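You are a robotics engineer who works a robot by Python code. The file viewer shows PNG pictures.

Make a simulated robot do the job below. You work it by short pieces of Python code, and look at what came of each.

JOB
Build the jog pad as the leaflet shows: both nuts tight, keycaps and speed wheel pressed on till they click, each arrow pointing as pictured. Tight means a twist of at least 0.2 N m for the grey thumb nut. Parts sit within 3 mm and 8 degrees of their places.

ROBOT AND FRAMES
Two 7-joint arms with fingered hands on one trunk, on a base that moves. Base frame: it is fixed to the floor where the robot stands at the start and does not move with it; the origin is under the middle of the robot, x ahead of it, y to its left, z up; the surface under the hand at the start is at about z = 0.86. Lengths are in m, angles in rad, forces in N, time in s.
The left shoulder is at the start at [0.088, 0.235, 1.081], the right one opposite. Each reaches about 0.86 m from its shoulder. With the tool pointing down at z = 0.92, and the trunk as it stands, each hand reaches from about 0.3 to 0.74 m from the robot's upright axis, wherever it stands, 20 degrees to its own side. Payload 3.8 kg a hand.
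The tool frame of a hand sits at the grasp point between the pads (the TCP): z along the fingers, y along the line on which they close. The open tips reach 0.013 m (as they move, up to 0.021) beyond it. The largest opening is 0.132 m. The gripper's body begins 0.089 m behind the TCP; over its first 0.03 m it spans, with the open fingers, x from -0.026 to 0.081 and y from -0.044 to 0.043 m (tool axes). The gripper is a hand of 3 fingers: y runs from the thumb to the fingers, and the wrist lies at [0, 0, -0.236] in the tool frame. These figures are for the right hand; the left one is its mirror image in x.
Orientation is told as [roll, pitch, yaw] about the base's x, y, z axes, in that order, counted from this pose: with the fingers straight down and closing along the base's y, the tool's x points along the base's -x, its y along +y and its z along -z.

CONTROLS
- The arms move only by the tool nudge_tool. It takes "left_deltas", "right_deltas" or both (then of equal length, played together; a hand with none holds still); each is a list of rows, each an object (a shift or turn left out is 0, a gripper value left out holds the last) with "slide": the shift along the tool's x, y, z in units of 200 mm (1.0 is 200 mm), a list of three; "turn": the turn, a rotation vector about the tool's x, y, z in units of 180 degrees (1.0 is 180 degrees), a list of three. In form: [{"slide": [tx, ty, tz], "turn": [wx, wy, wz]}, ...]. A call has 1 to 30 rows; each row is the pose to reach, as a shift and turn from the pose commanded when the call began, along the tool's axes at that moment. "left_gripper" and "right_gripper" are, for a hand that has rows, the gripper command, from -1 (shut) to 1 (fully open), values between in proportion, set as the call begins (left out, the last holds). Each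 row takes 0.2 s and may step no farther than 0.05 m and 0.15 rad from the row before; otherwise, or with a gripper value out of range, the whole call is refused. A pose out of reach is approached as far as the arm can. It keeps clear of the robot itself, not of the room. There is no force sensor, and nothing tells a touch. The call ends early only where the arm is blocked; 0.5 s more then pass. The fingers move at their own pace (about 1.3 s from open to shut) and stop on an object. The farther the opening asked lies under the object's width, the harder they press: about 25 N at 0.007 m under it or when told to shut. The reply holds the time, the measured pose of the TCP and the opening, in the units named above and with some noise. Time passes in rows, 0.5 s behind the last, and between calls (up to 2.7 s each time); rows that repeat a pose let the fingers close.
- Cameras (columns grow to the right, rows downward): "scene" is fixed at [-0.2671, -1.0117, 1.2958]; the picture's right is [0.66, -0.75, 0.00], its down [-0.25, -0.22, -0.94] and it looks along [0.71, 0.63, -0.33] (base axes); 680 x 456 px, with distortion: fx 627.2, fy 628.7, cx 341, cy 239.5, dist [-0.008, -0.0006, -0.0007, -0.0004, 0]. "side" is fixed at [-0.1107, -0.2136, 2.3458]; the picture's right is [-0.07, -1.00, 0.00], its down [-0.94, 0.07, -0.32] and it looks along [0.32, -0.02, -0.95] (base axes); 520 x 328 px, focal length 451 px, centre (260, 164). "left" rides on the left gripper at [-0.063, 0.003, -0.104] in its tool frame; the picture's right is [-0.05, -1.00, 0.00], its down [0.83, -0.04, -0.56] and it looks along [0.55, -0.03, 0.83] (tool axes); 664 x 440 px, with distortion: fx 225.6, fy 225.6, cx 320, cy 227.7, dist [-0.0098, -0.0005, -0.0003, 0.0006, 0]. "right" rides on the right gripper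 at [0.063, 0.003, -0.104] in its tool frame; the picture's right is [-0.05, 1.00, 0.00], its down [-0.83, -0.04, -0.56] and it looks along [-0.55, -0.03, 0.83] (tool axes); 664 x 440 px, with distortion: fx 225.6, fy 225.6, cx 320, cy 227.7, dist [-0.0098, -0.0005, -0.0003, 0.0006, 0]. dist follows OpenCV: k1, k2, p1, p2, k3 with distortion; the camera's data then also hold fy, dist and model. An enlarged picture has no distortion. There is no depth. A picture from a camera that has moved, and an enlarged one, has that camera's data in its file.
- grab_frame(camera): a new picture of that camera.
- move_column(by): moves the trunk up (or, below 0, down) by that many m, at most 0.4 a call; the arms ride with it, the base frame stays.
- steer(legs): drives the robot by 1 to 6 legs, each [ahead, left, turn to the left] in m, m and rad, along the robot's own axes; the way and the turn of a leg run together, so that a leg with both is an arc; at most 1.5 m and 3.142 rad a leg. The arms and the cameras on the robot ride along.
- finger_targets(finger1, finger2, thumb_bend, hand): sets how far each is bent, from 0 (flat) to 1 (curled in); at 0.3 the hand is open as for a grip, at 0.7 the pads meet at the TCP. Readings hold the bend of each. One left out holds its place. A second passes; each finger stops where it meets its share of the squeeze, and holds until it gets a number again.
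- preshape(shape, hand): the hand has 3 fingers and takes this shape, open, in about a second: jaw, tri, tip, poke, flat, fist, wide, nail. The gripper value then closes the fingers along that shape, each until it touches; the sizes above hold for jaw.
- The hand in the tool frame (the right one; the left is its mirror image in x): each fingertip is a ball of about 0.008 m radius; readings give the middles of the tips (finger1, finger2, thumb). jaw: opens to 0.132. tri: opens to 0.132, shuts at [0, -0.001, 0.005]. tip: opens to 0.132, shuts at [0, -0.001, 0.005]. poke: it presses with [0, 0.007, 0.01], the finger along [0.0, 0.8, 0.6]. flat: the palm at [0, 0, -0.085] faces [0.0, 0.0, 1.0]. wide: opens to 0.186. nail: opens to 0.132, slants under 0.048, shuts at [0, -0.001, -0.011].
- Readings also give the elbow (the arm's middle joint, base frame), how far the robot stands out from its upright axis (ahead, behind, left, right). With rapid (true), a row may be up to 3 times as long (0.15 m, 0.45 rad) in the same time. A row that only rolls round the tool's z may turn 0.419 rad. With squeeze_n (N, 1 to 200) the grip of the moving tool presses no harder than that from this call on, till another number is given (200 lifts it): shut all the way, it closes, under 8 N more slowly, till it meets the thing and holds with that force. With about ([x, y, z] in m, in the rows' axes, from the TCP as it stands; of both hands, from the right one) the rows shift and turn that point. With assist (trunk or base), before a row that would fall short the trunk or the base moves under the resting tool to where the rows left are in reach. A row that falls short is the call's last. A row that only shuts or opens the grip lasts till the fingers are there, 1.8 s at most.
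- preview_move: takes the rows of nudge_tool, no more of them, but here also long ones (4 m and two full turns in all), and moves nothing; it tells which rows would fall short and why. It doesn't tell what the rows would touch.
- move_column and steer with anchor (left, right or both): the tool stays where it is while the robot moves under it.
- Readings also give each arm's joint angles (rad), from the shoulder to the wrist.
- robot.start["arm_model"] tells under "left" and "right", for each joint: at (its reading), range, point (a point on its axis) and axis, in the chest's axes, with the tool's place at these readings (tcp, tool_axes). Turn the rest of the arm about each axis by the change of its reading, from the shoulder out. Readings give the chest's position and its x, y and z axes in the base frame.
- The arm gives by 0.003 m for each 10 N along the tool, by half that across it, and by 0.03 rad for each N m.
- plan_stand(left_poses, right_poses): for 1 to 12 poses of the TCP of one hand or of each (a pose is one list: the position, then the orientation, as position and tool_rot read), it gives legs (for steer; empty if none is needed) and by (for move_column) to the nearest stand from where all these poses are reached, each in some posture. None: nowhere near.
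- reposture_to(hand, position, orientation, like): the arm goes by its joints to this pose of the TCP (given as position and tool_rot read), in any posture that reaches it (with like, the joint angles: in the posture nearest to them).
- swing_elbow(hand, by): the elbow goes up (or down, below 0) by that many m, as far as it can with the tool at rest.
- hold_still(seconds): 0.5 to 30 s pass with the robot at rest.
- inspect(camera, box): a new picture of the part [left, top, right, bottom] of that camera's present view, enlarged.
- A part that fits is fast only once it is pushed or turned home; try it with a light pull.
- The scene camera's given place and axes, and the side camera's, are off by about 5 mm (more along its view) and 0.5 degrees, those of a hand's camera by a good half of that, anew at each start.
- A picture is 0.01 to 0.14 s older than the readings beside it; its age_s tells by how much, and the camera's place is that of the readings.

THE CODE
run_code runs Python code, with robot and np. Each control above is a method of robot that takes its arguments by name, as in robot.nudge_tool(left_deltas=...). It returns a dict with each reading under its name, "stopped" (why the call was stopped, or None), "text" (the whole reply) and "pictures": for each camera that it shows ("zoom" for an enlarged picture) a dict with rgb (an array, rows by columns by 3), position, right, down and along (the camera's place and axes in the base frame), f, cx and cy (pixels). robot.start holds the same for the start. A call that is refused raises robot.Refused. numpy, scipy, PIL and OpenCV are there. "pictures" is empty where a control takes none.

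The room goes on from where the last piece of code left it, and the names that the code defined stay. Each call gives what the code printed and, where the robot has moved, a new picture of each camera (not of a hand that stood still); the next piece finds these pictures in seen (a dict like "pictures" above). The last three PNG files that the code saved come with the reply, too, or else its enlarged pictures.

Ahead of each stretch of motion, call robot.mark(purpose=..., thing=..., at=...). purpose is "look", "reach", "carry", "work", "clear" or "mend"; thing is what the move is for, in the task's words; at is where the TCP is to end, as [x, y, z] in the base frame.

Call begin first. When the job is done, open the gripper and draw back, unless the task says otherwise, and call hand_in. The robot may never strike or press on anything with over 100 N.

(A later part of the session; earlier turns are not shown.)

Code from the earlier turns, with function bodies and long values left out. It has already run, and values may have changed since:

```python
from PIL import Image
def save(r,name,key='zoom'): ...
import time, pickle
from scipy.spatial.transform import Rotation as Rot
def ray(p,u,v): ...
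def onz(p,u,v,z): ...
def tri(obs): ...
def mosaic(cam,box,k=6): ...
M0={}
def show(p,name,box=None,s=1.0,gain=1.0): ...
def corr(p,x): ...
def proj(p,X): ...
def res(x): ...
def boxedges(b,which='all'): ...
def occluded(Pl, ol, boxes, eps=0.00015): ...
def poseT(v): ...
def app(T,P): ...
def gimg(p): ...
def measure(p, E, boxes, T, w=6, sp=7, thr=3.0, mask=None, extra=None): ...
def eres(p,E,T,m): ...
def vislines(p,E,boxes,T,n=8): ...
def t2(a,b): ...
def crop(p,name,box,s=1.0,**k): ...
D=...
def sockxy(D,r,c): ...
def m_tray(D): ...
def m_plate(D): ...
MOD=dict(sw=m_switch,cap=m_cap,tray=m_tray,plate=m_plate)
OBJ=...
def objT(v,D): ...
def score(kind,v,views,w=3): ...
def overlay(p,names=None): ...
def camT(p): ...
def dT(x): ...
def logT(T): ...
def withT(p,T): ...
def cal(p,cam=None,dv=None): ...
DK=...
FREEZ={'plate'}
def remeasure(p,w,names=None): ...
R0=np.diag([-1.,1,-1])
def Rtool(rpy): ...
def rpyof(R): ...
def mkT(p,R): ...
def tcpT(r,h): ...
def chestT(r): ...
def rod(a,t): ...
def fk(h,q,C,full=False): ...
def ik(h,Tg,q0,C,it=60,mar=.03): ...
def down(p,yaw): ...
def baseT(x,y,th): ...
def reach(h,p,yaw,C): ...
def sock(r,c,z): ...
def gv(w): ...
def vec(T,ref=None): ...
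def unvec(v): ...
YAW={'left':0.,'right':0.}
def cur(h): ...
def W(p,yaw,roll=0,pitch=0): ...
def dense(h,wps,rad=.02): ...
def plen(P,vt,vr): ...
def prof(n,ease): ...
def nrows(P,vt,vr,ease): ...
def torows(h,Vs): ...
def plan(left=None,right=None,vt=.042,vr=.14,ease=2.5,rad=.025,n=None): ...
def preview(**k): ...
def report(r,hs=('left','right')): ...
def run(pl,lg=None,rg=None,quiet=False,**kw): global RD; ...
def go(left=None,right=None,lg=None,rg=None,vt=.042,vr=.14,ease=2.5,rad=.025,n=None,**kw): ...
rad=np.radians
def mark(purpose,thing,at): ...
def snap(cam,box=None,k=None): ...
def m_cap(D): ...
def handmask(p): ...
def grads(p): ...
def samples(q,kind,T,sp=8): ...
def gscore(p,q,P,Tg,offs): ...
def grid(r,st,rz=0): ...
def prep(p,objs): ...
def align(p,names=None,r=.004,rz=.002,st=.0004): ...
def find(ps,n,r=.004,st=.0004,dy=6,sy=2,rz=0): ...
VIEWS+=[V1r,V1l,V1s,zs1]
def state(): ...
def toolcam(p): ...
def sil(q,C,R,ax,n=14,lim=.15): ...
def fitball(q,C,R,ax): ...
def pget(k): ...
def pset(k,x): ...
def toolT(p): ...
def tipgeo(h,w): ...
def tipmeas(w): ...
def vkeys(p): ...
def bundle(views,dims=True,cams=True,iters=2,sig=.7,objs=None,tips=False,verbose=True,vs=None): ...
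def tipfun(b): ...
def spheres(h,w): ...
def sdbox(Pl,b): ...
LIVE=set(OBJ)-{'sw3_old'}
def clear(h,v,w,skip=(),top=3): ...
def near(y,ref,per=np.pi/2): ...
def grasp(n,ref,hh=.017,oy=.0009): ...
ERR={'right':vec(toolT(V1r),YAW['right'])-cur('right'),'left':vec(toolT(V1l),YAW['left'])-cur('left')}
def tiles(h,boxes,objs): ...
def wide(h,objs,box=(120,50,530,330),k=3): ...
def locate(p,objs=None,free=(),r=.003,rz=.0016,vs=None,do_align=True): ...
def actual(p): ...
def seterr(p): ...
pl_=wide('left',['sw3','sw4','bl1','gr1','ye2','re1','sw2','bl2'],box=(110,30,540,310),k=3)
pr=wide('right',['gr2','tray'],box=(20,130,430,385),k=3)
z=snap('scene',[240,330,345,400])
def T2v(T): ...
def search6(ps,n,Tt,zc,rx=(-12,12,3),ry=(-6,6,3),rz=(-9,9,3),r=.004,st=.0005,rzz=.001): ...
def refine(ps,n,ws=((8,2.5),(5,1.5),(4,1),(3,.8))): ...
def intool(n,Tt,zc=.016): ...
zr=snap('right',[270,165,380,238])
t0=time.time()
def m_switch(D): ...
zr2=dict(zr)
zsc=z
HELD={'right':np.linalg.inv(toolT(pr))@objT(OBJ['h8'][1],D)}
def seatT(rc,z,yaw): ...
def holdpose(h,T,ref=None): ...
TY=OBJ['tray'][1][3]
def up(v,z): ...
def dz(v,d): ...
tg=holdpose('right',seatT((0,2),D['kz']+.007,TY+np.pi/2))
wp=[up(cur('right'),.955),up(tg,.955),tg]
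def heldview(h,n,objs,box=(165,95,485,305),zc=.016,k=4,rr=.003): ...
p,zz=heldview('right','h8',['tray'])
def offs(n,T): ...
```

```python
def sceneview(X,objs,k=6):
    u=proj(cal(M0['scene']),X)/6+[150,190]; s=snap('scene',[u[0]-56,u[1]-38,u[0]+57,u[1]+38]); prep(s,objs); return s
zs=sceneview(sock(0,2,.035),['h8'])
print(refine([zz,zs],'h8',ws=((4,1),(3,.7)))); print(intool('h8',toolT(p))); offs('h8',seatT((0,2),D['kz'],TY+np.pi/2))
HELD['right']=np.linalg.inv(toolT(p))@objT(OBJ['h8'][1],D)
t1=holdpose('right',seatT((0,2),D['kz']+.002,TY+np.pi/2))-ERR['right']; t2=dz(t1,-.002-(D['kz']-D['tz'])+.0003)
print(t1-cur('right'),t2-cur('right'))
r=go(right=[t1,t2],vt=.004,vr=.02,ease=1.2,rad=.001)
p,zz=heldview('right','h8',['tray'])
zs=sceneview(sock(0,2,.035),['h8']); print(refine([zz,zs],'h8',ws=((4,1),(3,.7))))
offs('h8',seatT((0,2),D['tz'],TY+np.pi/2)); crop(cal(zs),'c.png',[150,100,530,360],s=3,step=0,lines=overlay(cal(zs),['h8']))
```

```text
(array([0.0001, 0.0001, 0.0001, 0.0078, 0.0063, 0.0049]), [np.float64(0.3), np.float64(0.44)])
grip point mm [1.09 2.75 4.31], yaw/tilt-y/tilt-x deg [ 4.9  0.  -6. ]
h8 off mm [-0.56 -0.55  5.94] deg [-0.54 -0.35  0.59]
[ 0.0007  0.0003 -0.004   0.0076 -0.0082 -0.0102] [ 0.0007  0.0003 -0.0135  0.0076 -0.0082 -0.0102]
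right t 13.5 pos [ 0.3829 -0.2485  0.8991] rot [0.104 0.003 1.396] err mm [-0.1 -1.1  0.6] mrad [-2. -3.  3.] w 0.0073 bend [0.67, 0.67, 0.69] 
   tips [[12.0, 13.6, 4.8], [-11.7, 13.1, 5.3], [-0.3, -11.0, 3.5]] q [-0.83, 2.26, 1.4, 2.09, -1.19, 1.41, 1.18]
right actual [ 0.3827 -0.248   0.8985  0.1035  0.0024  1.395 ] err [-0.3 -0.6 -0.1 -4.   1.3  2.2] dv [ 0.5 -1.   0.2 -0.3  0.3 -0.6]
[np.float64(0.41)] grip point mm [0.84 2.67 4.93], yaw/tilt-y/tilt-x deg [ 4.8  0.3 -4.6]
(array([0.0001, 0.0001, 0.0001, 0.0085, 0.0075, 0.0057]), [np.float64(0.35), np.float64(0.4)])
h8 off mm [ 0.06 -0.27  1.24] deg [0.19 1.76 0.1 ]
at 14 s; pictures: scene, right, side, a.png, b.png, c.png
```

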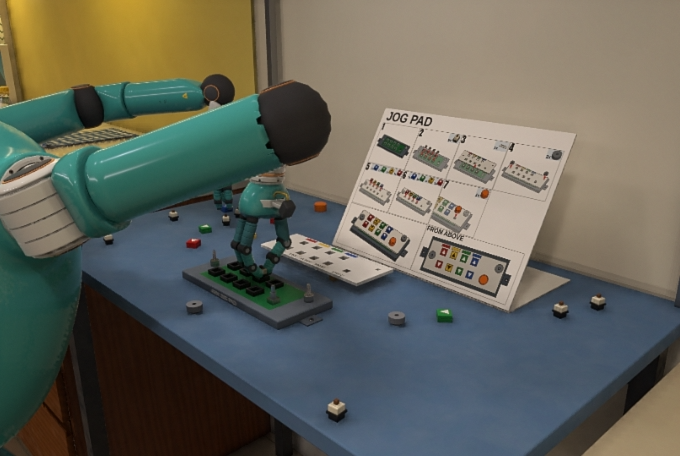

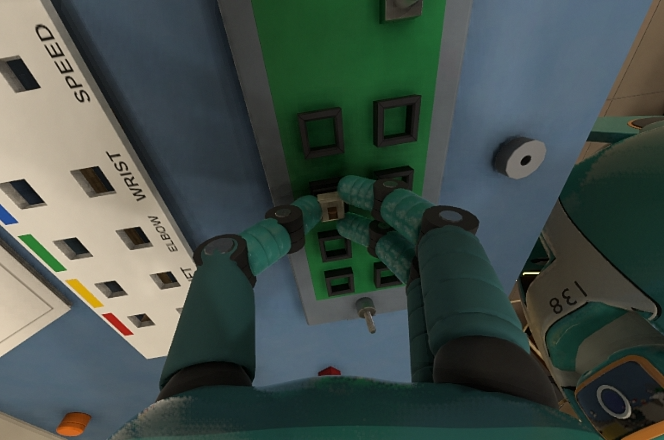

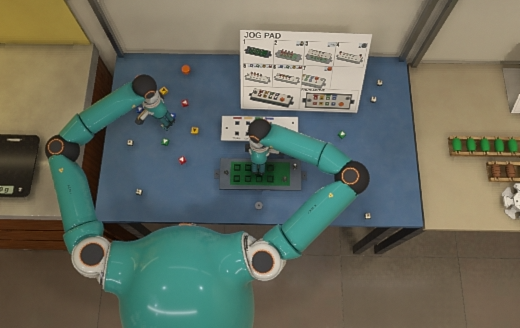

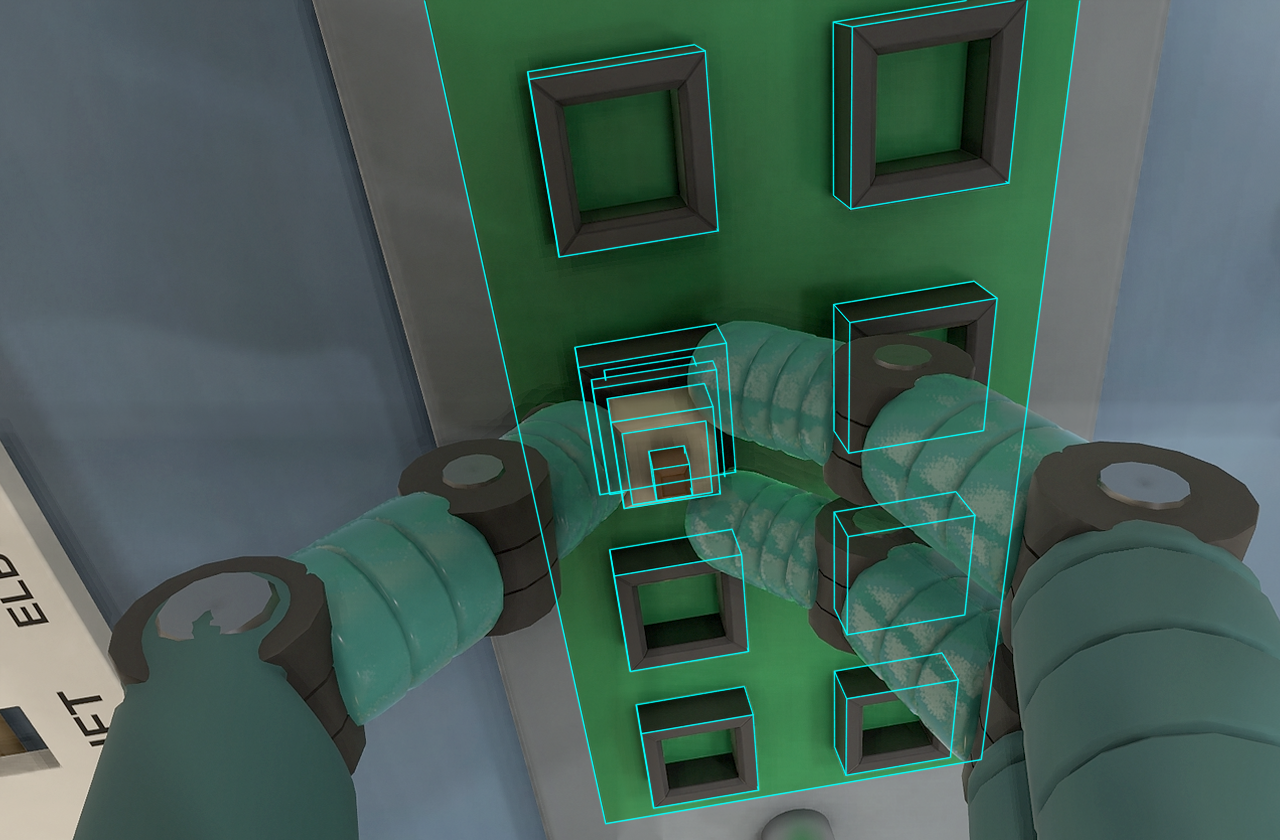

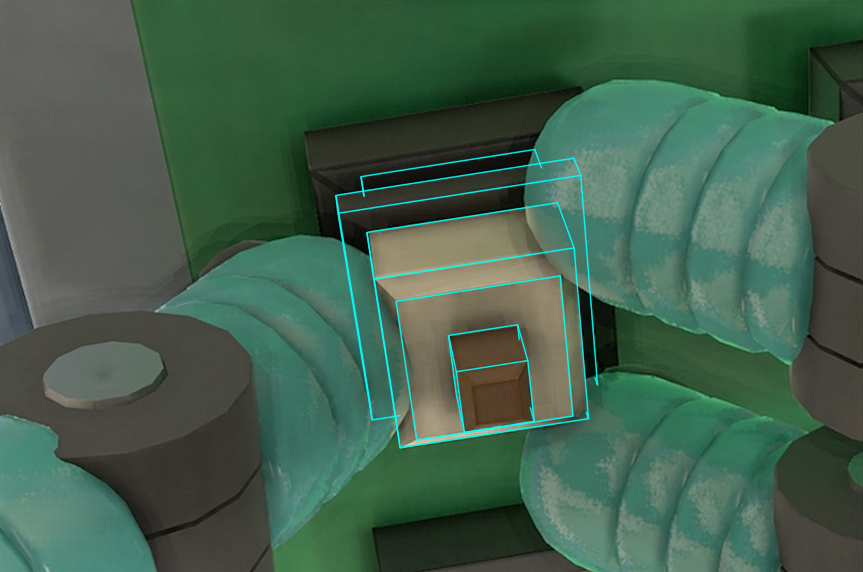

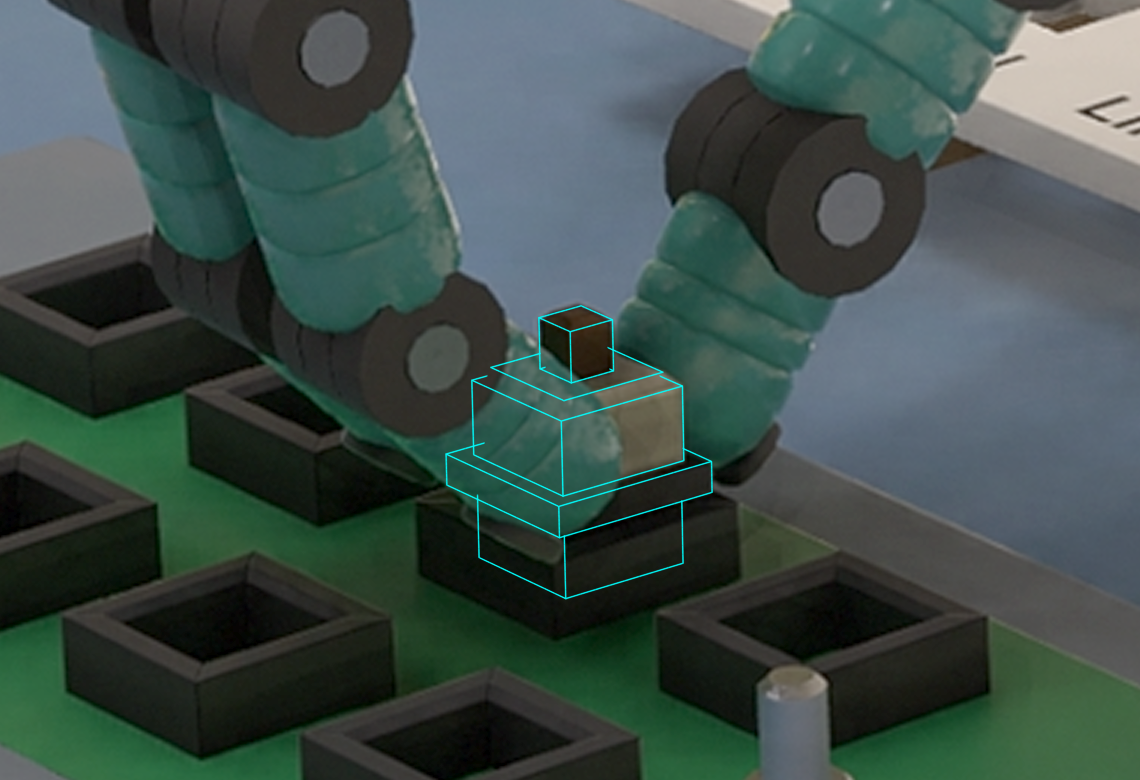

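```python
mark('clear','switch',cur('right'))
r=go(right=[cur('right')],rg=.026,n=1)
p=wide('right',['tray'],box=(165,95,485,305),k=4); locate(p); seterr(p)
zz=snap('right',[270,165,380,238]); prep(zz,['h8']); zz['dv']=p['dv'].copy(); zz['sig']=2
zs=sceneview(sock(0,2,.035),['h8'])
OBJ['h8'][1]=T2v(seatT((0,2),D['tz']+.0005,TY+np.pi/2)); print(refine([zz,zs],'h8',ws=((8,2),(5,1.2),(4,1),(3,.7))))
offs('h8',seatT((0,2),D['tz'],TY+np.pi/2)); crop(cal(zs),'c.png',[150,100,530,360],s=3,step=0,lines=overlay(cal(zs),['h8']))
crop(cal(zz),'b.png',[0,0,664,440],s=1.3,step=0,lines=overlay(cal(zz),['h8']))
```

```text
right t 14.7 pos [ 0.3841 -0.2467  0.8975] rot [0.102 0.003 1.396] err mm [ 1.1  0.7 -1. ] mrad [-3. -5.  3.] w 0.025 bend [0.62, 0.61, 0.63] 
   tips [[11.8, 20.6, 6.5], [-11.3, 22.7, 5.8], [-0.6, -22.4, 3.8]] q [-0.83, 2.26, 1.4, 2.09, -1.19, 1.41, 1.18]
right actual [ 0.3832 -0.2487  0.8973  0.1024  0.0027  1.3944] err [ 0.2 -1.2 -1.2 -5.1  1.5  1.6] dv [ 0.8  0.4  0.8 -1.1  0.2 -0.1]
(array([0.0001, 0.0001, 0.0001, 0.0062, 0.0048, 0.0065]), [np.float64(0.56), np.float64(0.36)])
h8 off mm [ 0.14 -0.25  0.02] deg [-0.17  0.02  1.08]
at 15 s; pictures: scene, right, side, c.png, b.png
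```

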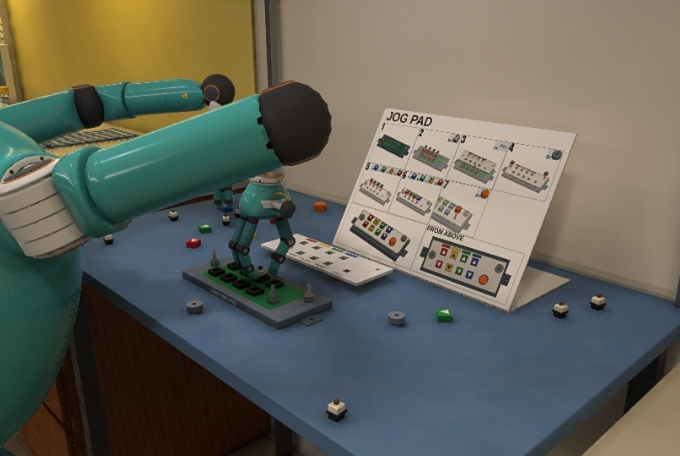

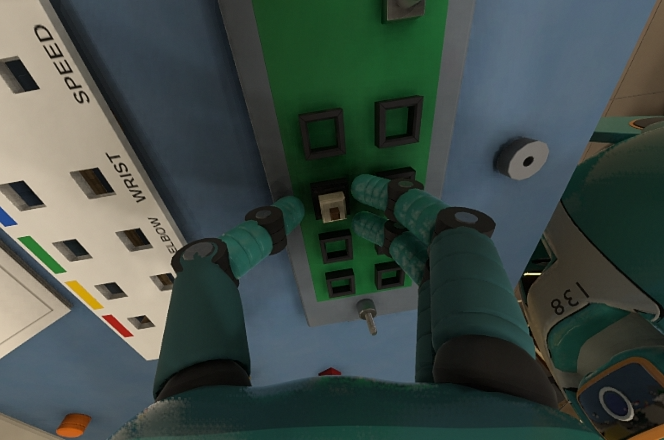

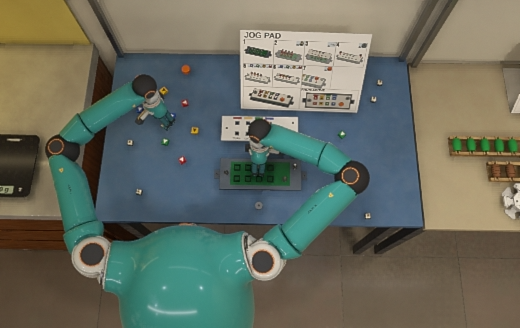

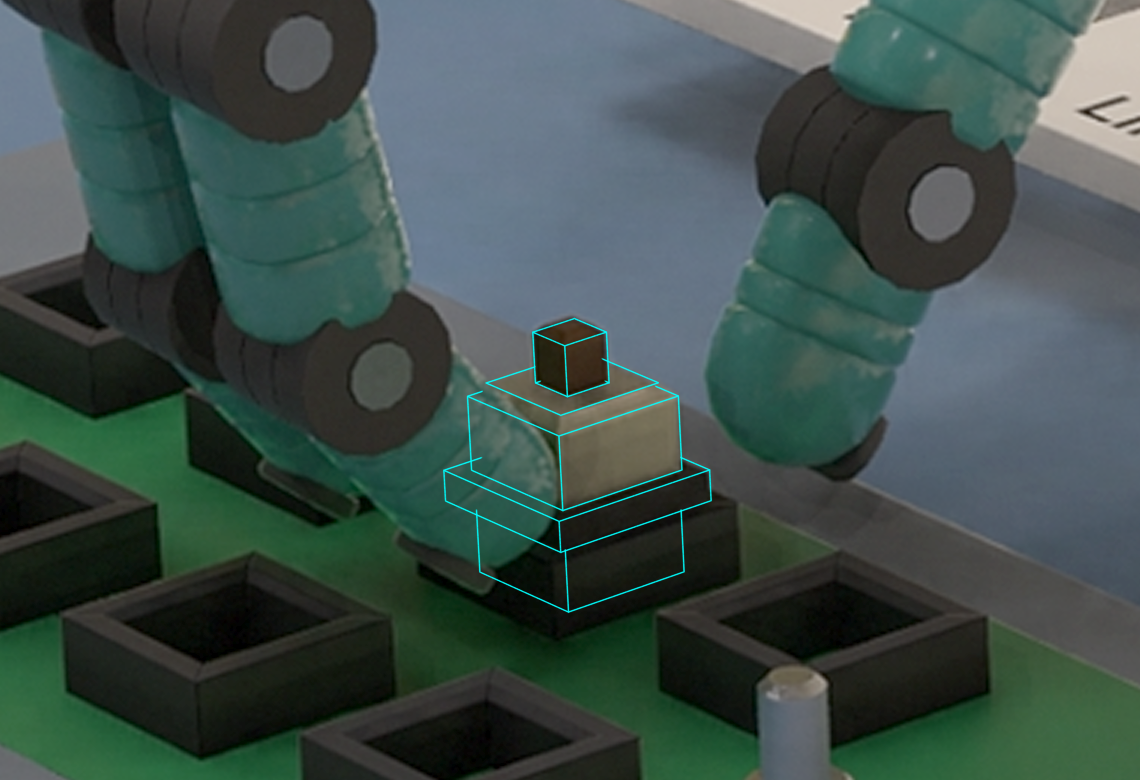

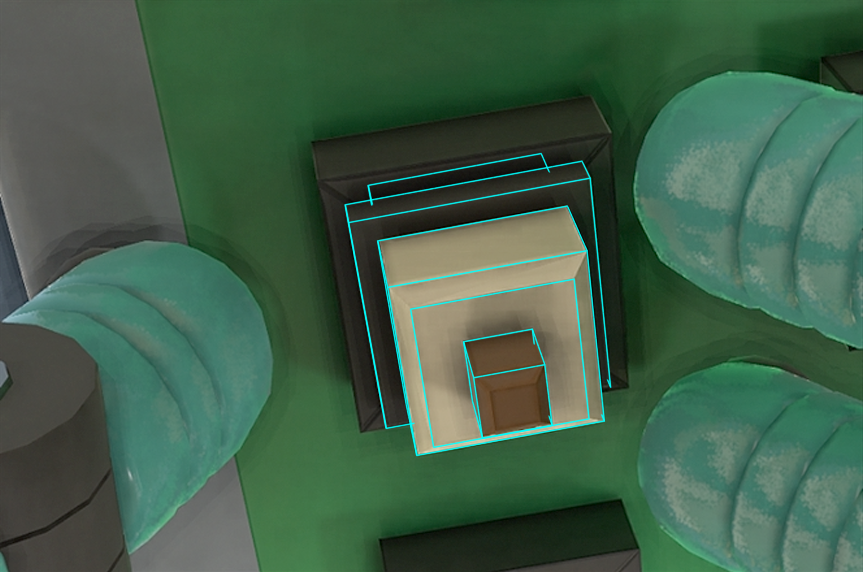

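```python
OBJ['s02']=['sw',np.r_[OBJ['h8'][1][:4]]]; FREEZ.add('s02'); LIVE.add('s02')
def nomT(gp,zc,tilt):
    R=R0@Rot.from_euler('x',rad(tilt)).as_matrix(); return mkT(np.array(gp)-R@[0,0,zc],R)
NOM={'sw':nomT([0,.0026,.0046],.016,-5)}
def grasp(n,ref,per=np.pi/2):
    k,v=OBJ[n]; y=near(v[3],ref,per); return vec(objT([v[0],v[1],v[2],y],D)@np.linalg.inv(NOM[k]),y)
s=locate(pl_,free=['sw3'],do_align=False); seterr(pl_)
g3=grasp('sw3',rad(140)); g5=grasp('sw5',rad(90)); print(g3,g5,clear('left',g3,.034),clear('right',g5,.034))
c=cur('right'); wr=[up(c,.955),up(g5,.955),dz(g5,.028)]; wl=[g3-ERR['left']*.7]
preview(right=wr,left=wl)
mark('reach','switch',g3)
r=go(right=wr,left=wl,rg=.034,ease=3.5,rad=.035)
def around(h,rng=.3):
    c=cur(h)[:2]; return [n for n in LIVE if np.linalg.norm(OBJ[n][1][:2]-c)<rng]
def pickview(h,n,box=(110,30,530,310),k=3,name='a.png'):
    p=wide(h,around(h),box=box,k=k); q=cal(p); H_,W_=p['rgb'].shape[:2]
    def vis(m):
        u=proj(q,objT(OBJ[m][1],D)[:3,3]+[0,0,.012]); return m in('tray','plate') or (10<u[0]<W_-10 and 10<u[1]<H_-10 and not p['mask'][int(u[1]),int(u[0])])
    p['objs']=[m for m in p['objs'] if vis(m) or m==n]
    v0=OBJ[n][1].copy(); a=align(p,r=.003,rz=.0016); locate(p,do_align=False); seterr(p)
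    m=p['ms'].get(n); print('  fit',n,None if m is None else (len(m['I']),m['n'],np.median(np.abs(eres(cal(p),MOD[OBJ[n][0]](D)[0],objT(OBJ[n][1],D),m))).round(2)),'align',a)
    if len(p['objs'])>2: locate(p,free=[n],do_align=False); print('  moved',((OBJ[n][1]-v0)*1e3).round(1)); ERR[h]=actual(p)-cur(h)
    crop(cal(p),name,[0,0,W_,H_],lines=overlay(cal(p),p['objs']),step=0,s=.85)
    return p
pl_=pickview('left','sw3'); print('left to grasp mm',((grasp('sw3',rad(140))-actual(pl_))*1e3).round(1))
pr=pickview('right','sw5',box=(110,110,530,385),name='b.png')
```

```text
left actual [ 0.5659  0.0792  0.9188  0.0044 -0.0035  2.4194] err [ 0.9  0.5  0.9  4.4 -3.5  3.5] dv [ 0.1  0.1  1.   0.1 -1.  -2.4]
[0.5665 0.08   0.8814 0.0873 0.     2.4222] [ 0.1886 -0.5947  0.8814  0.0873  0.      1.6082] [(4.1, 'table'), (7.2, 'sw3/F'), (14.7, 'sw4/T')] [(4.1, 'table'), (7.2, 'sw5/F'), (227.8, 'gr2/T')]
{'left': 14, 'right': 14} every row is in reach
left fingertips at the last pose, as now bent (base frame): [[0.541, 0.069, 0.878], [0.559, 0.053, 0.878], [0.584, 0.099, 0.873]]
right fingertips at the last pose, as now bent (base frame): [[0.168, -0.607, 0.904], [0.166, -0.583, 0.904], [0.211, -0.594, 0.902]]
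left t 18.1 pos [0.5667 0.0797 0.8815] rot [0.079 0.001 2.421] err mm [ 0.8 -0.   0.7] mrad [ 5. -2.  1.] w 0.0334 bend [0.6, 0.6, 0.6] 
   tips [[-12.4, 25.1, 5.5], [12.6, 24.5, 5.0], [0.3, -25.4, 5.2]] q [1.96, 0.83, -1.23, 1.41, -1.46, 1.61, 1.87]
right t 18.1 pos [ 0.1898 -0.5953  0.9095] rot [0.09  0.001 1.611] err mm [ 1.2 -0.6  0.1] mrad [-1.  3.  3.] w 0.0323 bend [0.6, 0.6, 0.6] 
   tips [[11.7, 24.5, 5.9], [-11.7, 25.2, 5.2], [-0.6, -26.2, 4.3]] q [-0.82, 1.21, 1.39, 1.96, -1.46, 1.81, -0.14]
left actual [0.5661 0.0796 0.8813 0.081  0.0011 2.4238] err [ 0.1 -0.1  0.5 -3.2 -1.3  4. ] dv [ 0.9  0.7  0.7 -0.5  1.  -1. ]
  fit sw3 (236, 240, np.float64(0.53)) align (array([ 0.0014,  0.0002, -0.0004]), np.float64(2.4859957123970564))
  moved [ 0.   0.   0.  -3.5]
left to grasp mm [ 0.5  0.4  0.1  5.9 -1.  -5.1]
right actual [ 0.1891 -0.5965  0.91    0.0904  0.0002  1.6082] err [ 0.5 -1.8  0.6  3.1  0.2  0.1] dv [ 0.7  0.4 -0.1 -0.4  1.  -0.1]
  fit sw5 (181, 184, np.float64(0.27)) align (array([-0.001 ,  0.001 , -0.0016]), np.float64(2.1263783387147455))
at 18 s; pictures: scene, right, left, side, a.png, b.png
```

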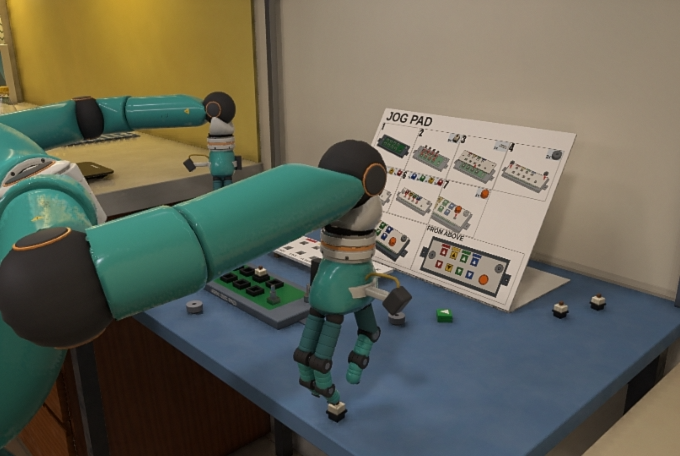

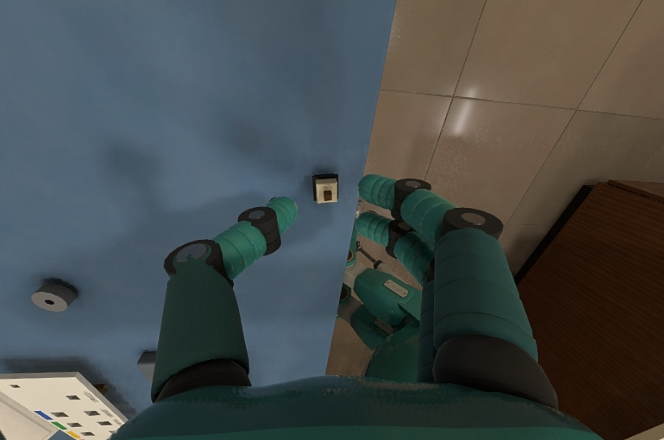

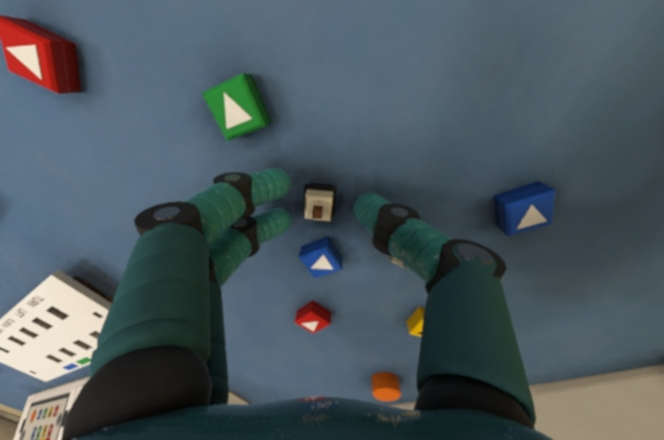

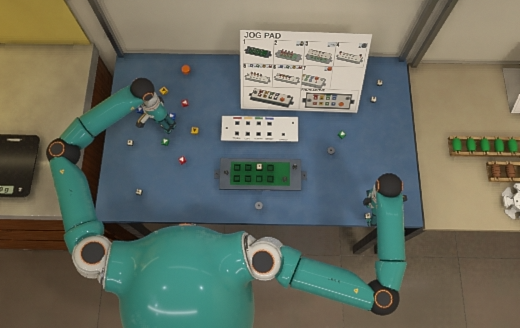

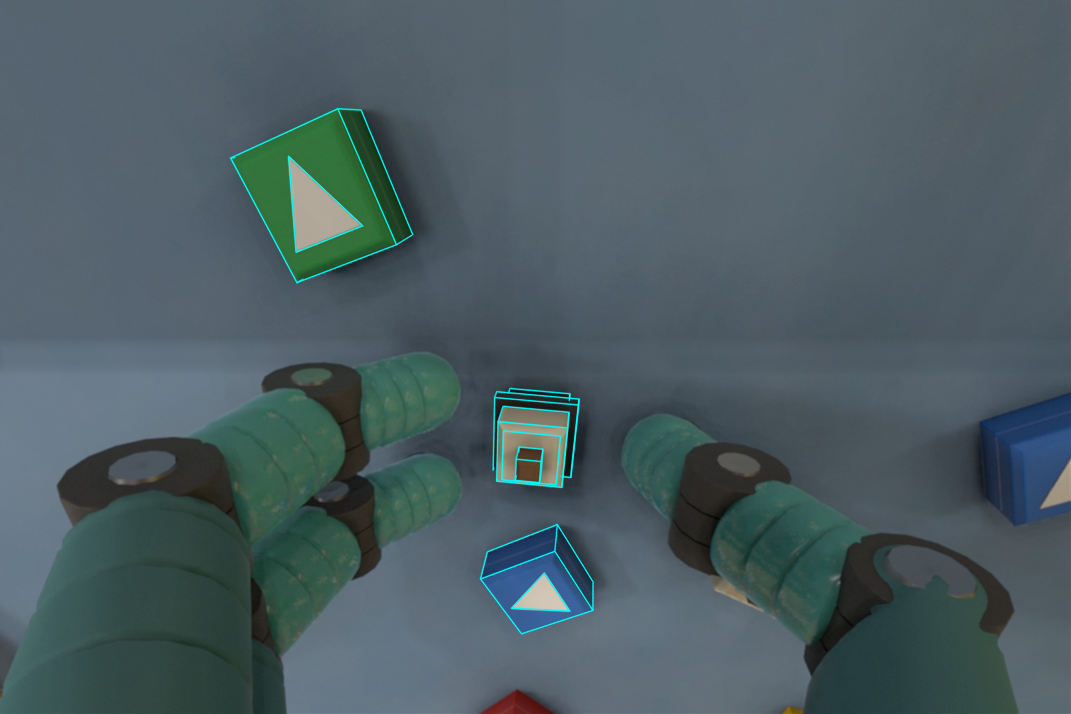

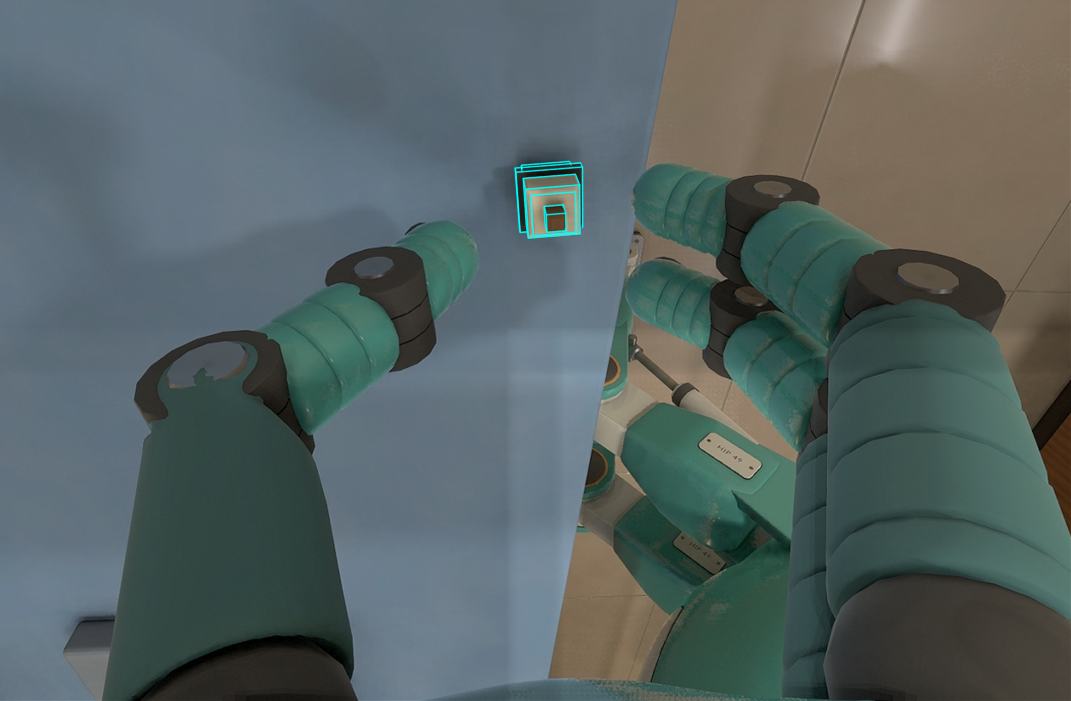

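```python
mark('reach','switch',g5)
r=go(left=[cur('left')],right=[g5-ERR['right']*.7],lg=0,vt=.008,ease=2,squeeze_n=10)
def ztile(h): return [270,165,380,238] if h=='right' else [262,165,372,238]
def gripview(h,n,src,kind='sw',zc=.016,name='b.png',search=True):
    # the part's pose in the grip, from one close picture
    zz=snap(h,ztile(h)); prep(zz,[n]); zz['sig']=2; Tt=toolT(zz)
    OBJ[n]=[kind,T2v(Tt@src)]
    if search: search6([zz],n,Tt,zc,rx=(-6,6,3),ry=(0,0,3),rz=(-6,6,3),r=.0025,st=.00025,rzz=0)
    s=refine([zz],n,ws=((10,3),(8,2),(5,1.2),(4,.8),(3,.7))); print(h,n,s[1],intool(n,Tt,zc))
    HELD[h]=np.linalg.inv(Tt)@objT(OBJ[n][1],D)
    crop(cal(zz),name,[0,0,664,440],s=1.3,step=0,lines=overlay(cal(zz),[n])); return zz
zl=gripview('left','h3',NOM['sw'])
pr=pickview('right','sw5',box=(220,130,430,270),name='a.png'); print('right to grasp mm',((g5-actual(pr))*1e3).round(1))
```

```text
left t 19.8 pos [0.5667 0.0799 0.8819] rot [0.079 0.001 2.421] err mm [0.8 0.2 1.1] mrad [ 5. -2.  1.] w 0.0079 bend [0.67, 0.66, 0.69] 
   tips [[-11.6, 14.2, 4.5], [12.9, 14.0, 6.7], [-0.4, -11.8, 4.0]] q [1.96, 0.83, -1.23, 1.41, -1.46, 1.61, 1.87]
right t 19.8 pos [ 0.1904 -0.5936  0.8806] rot [0.09  0.001 1.611] err mm [ 2.2 -0.2 -0.4] mrad [-1.  5.  3.] w 0.0323 bend [0.6, 0.6, 0.6] 
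   tips [[11.7, 24.5, 5.9], [-11.7, 25.2, 5.2], [-0.6, -26.2, 4.3]] q [-0.8, 1.19, 1.3, 1.98, -1.5, 1.74, -0.13]
left h3 [np.float64(0.46)] grip point mm [0.11 2.44 4.65], yaw/tilt-y/tilt-x deg [ 1.2  0.5 -4.9]
right actual [ 0.1892 -0.5956  0.8813  0.0902  0.0028  1.6109] err [ 0.9 -2.1  0.3  5.1  3.   2.8] dv [-0.1 -0.1  0.   0.4 -0.4 -0.3]
  fit sw5 (211, 222, np.float64(0.26)) align (array([ 0.0002, -0.001 ,  0.0016]), np.float64(2.3113561065666572))
right to grasp mm [-0.6  0.8  0.1 -2.9 -2.8 -2.8]
at 20 s; pictures: scene, right, left, side, b.png, a.png
```

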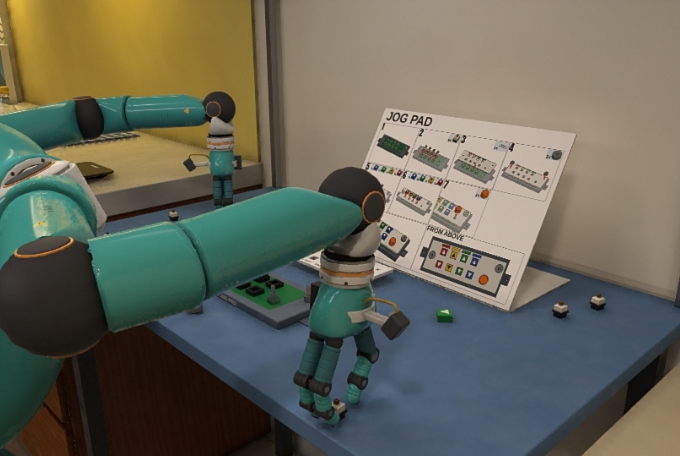

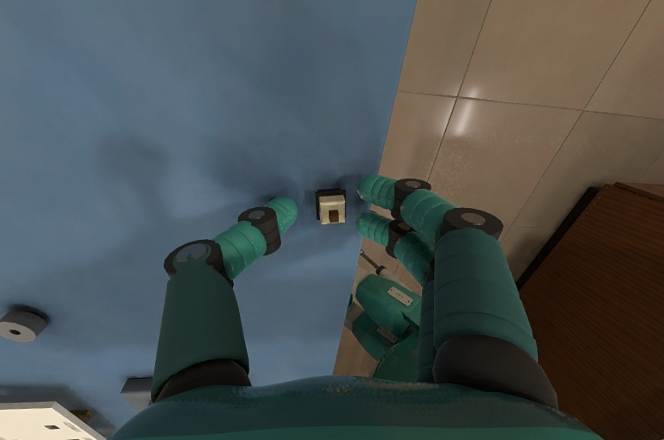

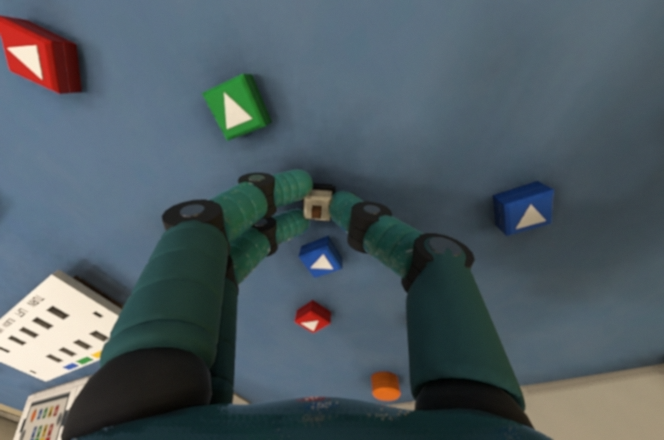

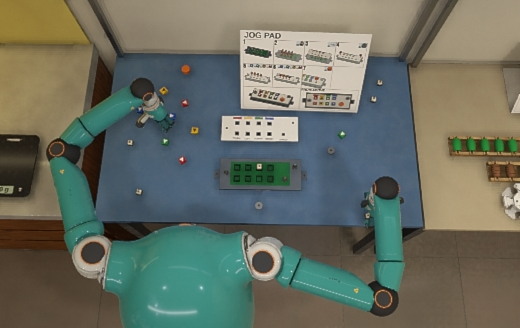

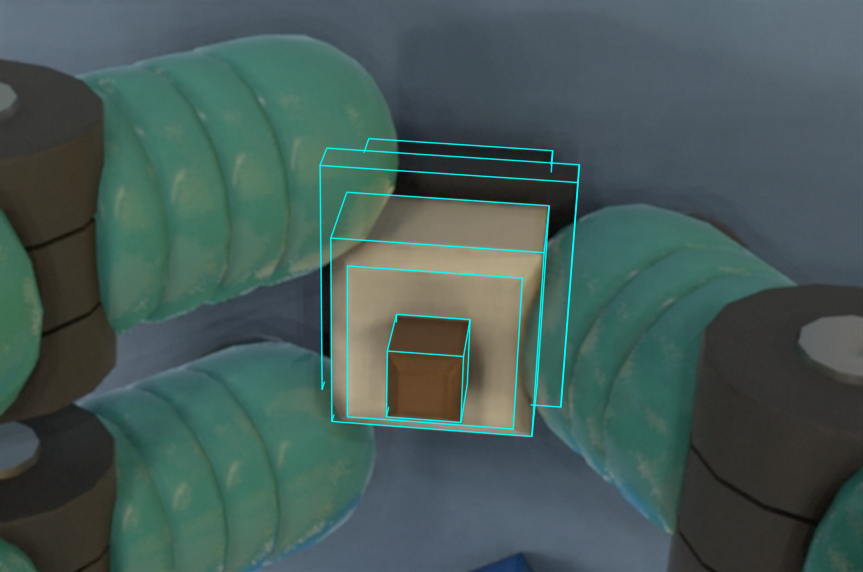

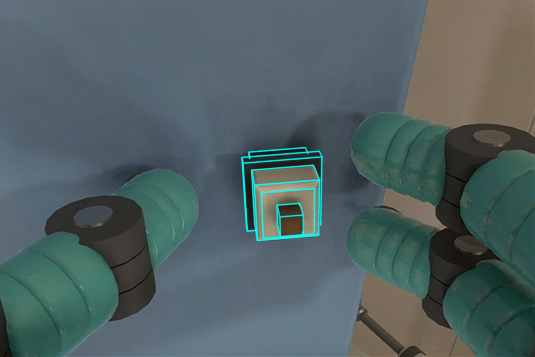

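```python
LIVE-={'sw3','sw5'}
SY=TY+np.pi/2
def carrywp(h,T,zc=.955):
    tg=holdpose(h,T); return [up(cur(h),zc),up(tg,zc),tg]
wl=carrywp('left',seatT((0,1),D['kz']+.007,SY)); preview(left=wl)
mark('carry','switch',wl[-1])
r=go(left=wl,right=[cur('right')],rg=0,ease=3.5,rad=.035,squeeze_n=10)
def seated(): return [n for n in LIVE if n[0]=='s' and n[1] in'01' and len(n)==3]
def hoverview(h,n,T,objs=None,zc=.016,scene=True,box=(165,95,485,305),ws=((12,3),(8,2),(5,1.2),(4,.8),(3,.7))):
    objs=objs or ['tray']
    p=wide(h,objs,box=box,k=4); locate(p,r=.003); seterr(p)
    zz=snap(h,ztile(h)); prep(zz,[n]); zz['dv']=p['dv'].copy(); zz['sig']=2
    OBJ[n][1]=T2v(toolT(p)@HELD[h]); s=refine([zz],n,ws=ws); print(s[1],intool(n,toolT(p),zc)); offs(n,T)
    ims=[crop(cal(zz),None,[80,20,580,440],s=1.2,step=0,lines=overlay(cal(zz),[n]))]
    if scene:
        zs=sceneview(objT(OBJ[n][1],D)[:3,3]+[0,0,.012],[n]); s=refine([zz,zs],n,ws=((4,1),(3,.7))); print(s[1],intool(n,toolT(p),zc)); offs(n,T)
        ims.append(crop(cal(zs),None,[220,125,460,335],s=2.4,step=0,lines=overlay(cal(zs),[n])))
    HELD[h]=np.linalg.inv(toolT(p))@objT(OBJ[n][1],D)
    crop(cal(p),'a.png',[0,0,p['rgb'].shape[1],p['rgb'].shape[0]],lines=overlay(cal(p),objs+[n]),step=0,s=.7)
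    hh=min(i.shape[0] for i in ims); Image.fromarray(np.hstack([i[:hh] for i in ims])).save('b.png')
    return p,zz
p,zz=hoverview('left','h3',seatT((0,1),D['kz'],SY))
zr=gripview('right','h5',NOM['sw'],name='c.png')
```

```text
{'left': 13} every row is in reach
left fingertips at the last pose, as now bent (base frame): [[0.373, -0.197, 0.909], [0.371, -0.221, 0.907], [0.398, -0.212, 0.907]]
left t 23.0 pos [ 0.3853 -0.212   0.9112] rot [ 0.084 -0.008  1.458] err mm [ 0.1 -1.4 -1.2] mrad [-1. -1.  0.] w 0.0076 bend [0.67, 0.67, 0.69] 
   tips [[-12.1, 12.7, 5.8], [12.2, 13.2, 4.8], [0.5, -11.4, 4.1]] q [2.23, 0.08, -1.23, 1.15, -1.41, 1.67, 1.45]
right t 23.0 pos [ 0.1905 -0.5933  0.8807] rot [0.09  0.001 1.611] err mm [ 2.3  0.1 -0.3] mrad [-1.  5.  3.] w 0.0031 bend [0.71, 0.66, 0.69] 
   tips [[12.4, 5.7, 4.8], [-12.2, 14.8, 5.9], [0.7, -8.9, 4.5]] q [-0.8, 1.2, 1.28, 1.98, -1.51, 1.74, -0.13]
left actual [ 0.3849 -0.2124  0.9127  0.0849 -0.0081  1.459 ] err [-0.3 -1.8  0.4  0.2  1.3  1.2] dv [ 1.7  0.3  0.4 -1.9  0.3 -0.3]
[np.float64(0.51)] grip point mm [-0.03  2.38  4.1 ], yaw/tilt-y/tilt-x deg [ 3.1  0.9 -5.9]
h3 off mm [ 0.08 -1.81  7.91] deg [-0.59 -0.97  1.95]
[np.float64(0.52)] grip point mm [-0.01  2.38  4.15], yaw/tilt-y/tilt-x deg [ 3.1  0.9 -5.9]
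h3 off mm [ 0.07 -1.82  7.87] deg [-0.57 -0.98  1.92]
right h5 [np.float64(1.03)] grip point mm [-1.3   4.59  2.38], yaw/tilt-y/tilt-x deg [-12.2  -0.   -1.1]
at 23 s; pictures: scene, right, left, side, a.png, b.png, c.png
```

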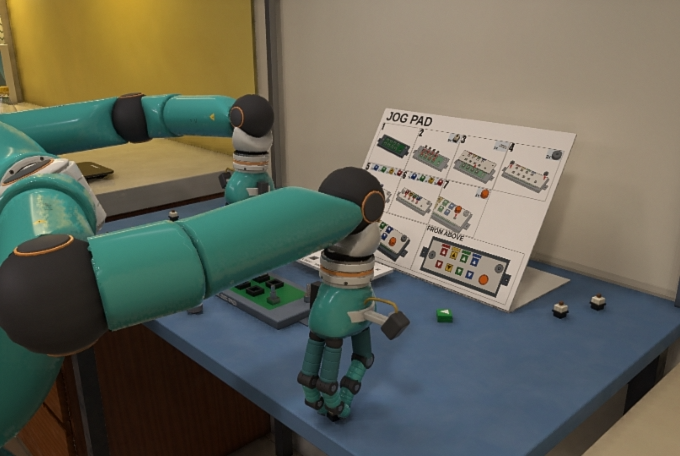

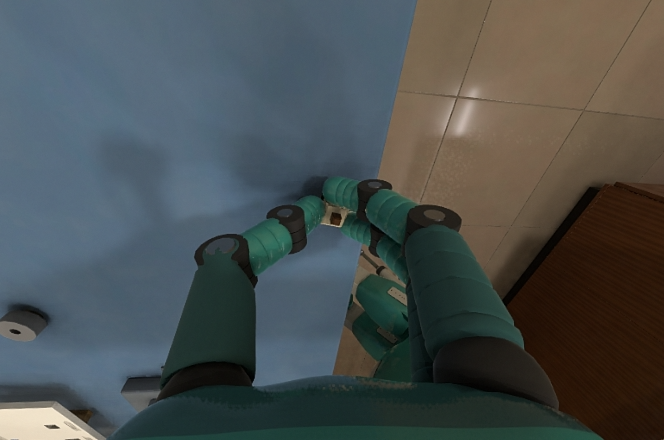

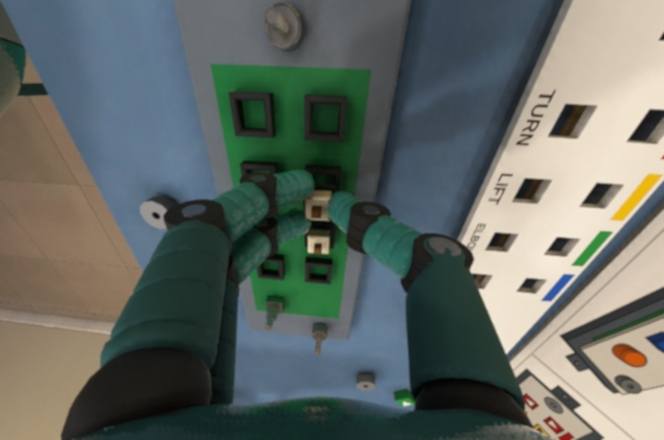

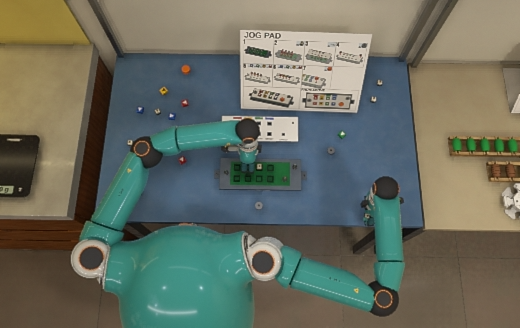

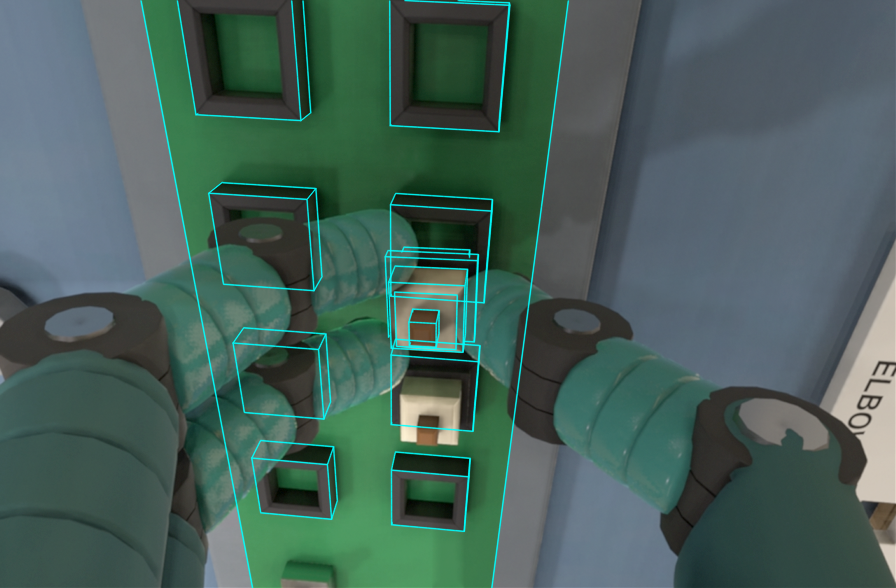

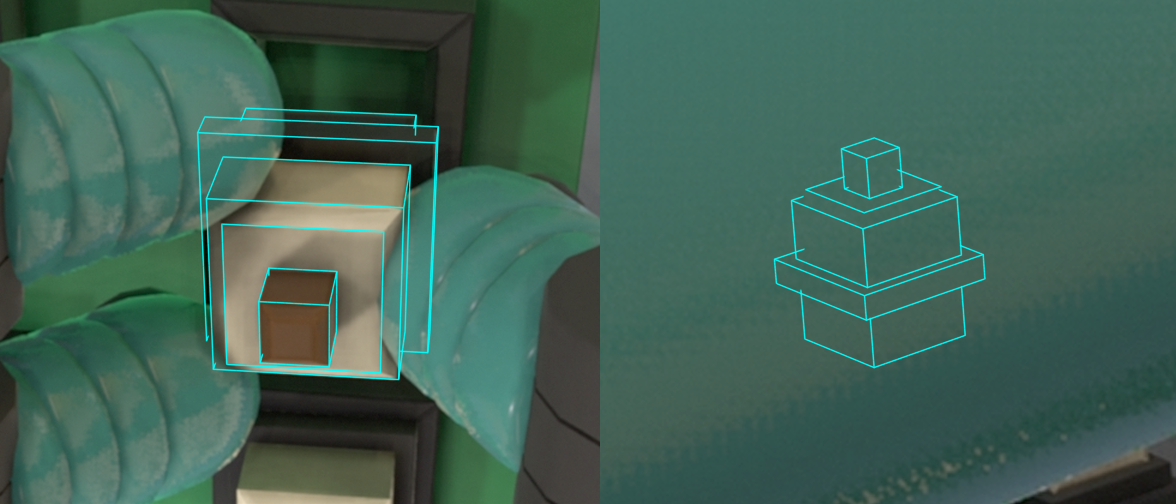

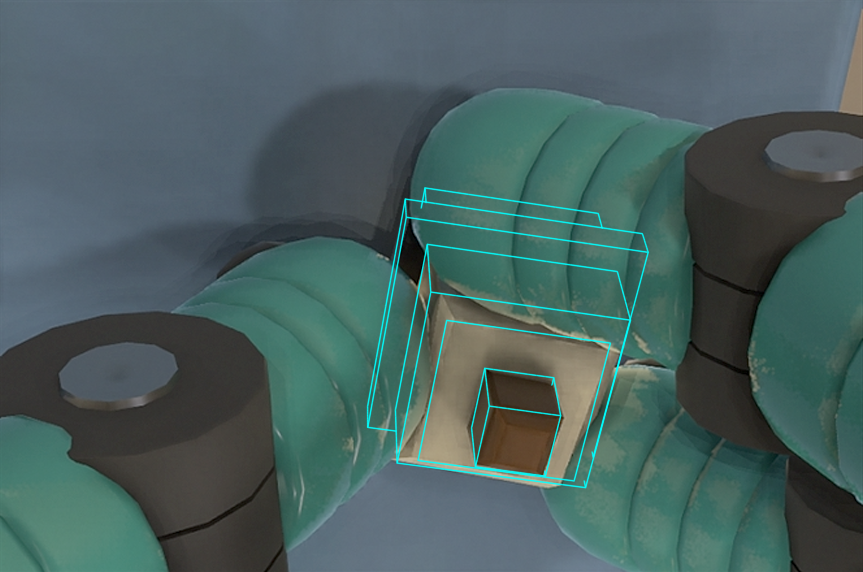

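```python
pl_,zl=p,zz
zs=sceneview(objT(OBJ['sw5'][1],D)[:3,3]+[0,0,.012],['h5'])
print(search6([zr,zs],'h5',toolT(zr),.016,rx=(-9,9,4.5),ry=(-9,9,4.5),rz=(-9,9,3),r=.002,st=.0005,rzz=.002))
print(refine([zr,zs],'h5')); print(intool('h5',toolT(zr)),OBJ['h5'][1],OBJ['sw5'][1])
crop(cal(zr),'a.png',[0,0,664,440],s=1.5,step=0,lines=overlay(cal(zr),['h5']))
crop(cal(zs),'b.png',[150,80,530,360],s=2.5,step=0,lines=overlay(cal(zs),['h5']))
crop(cal(zr),'c.png',[0,0,664,440],s=1.5,step=0)
```

```text
((np.float64(4.5), np.float64(0.0), np.float64(6.0)), array([ 0.    ,  0.0015, -0.002 ]))
(array([0.0002, 0.0002, 0.0001, 0.0096, 0.0076, 0.0077]), [np.float64(0.26), np.float64(0.47)])
grip point mm [-2.74  4.15  4.57], yaw/tilt-y/tilt-x deg [-18.2  -0.1  -5.7] [ 0.1846 -0.5926  0.0002  1.2924 -0.009  -0.003 ] [ 0.1856 -0.5948  0.      0.0374]
at 23 s; pictures: a.png, b.png, c.png
```

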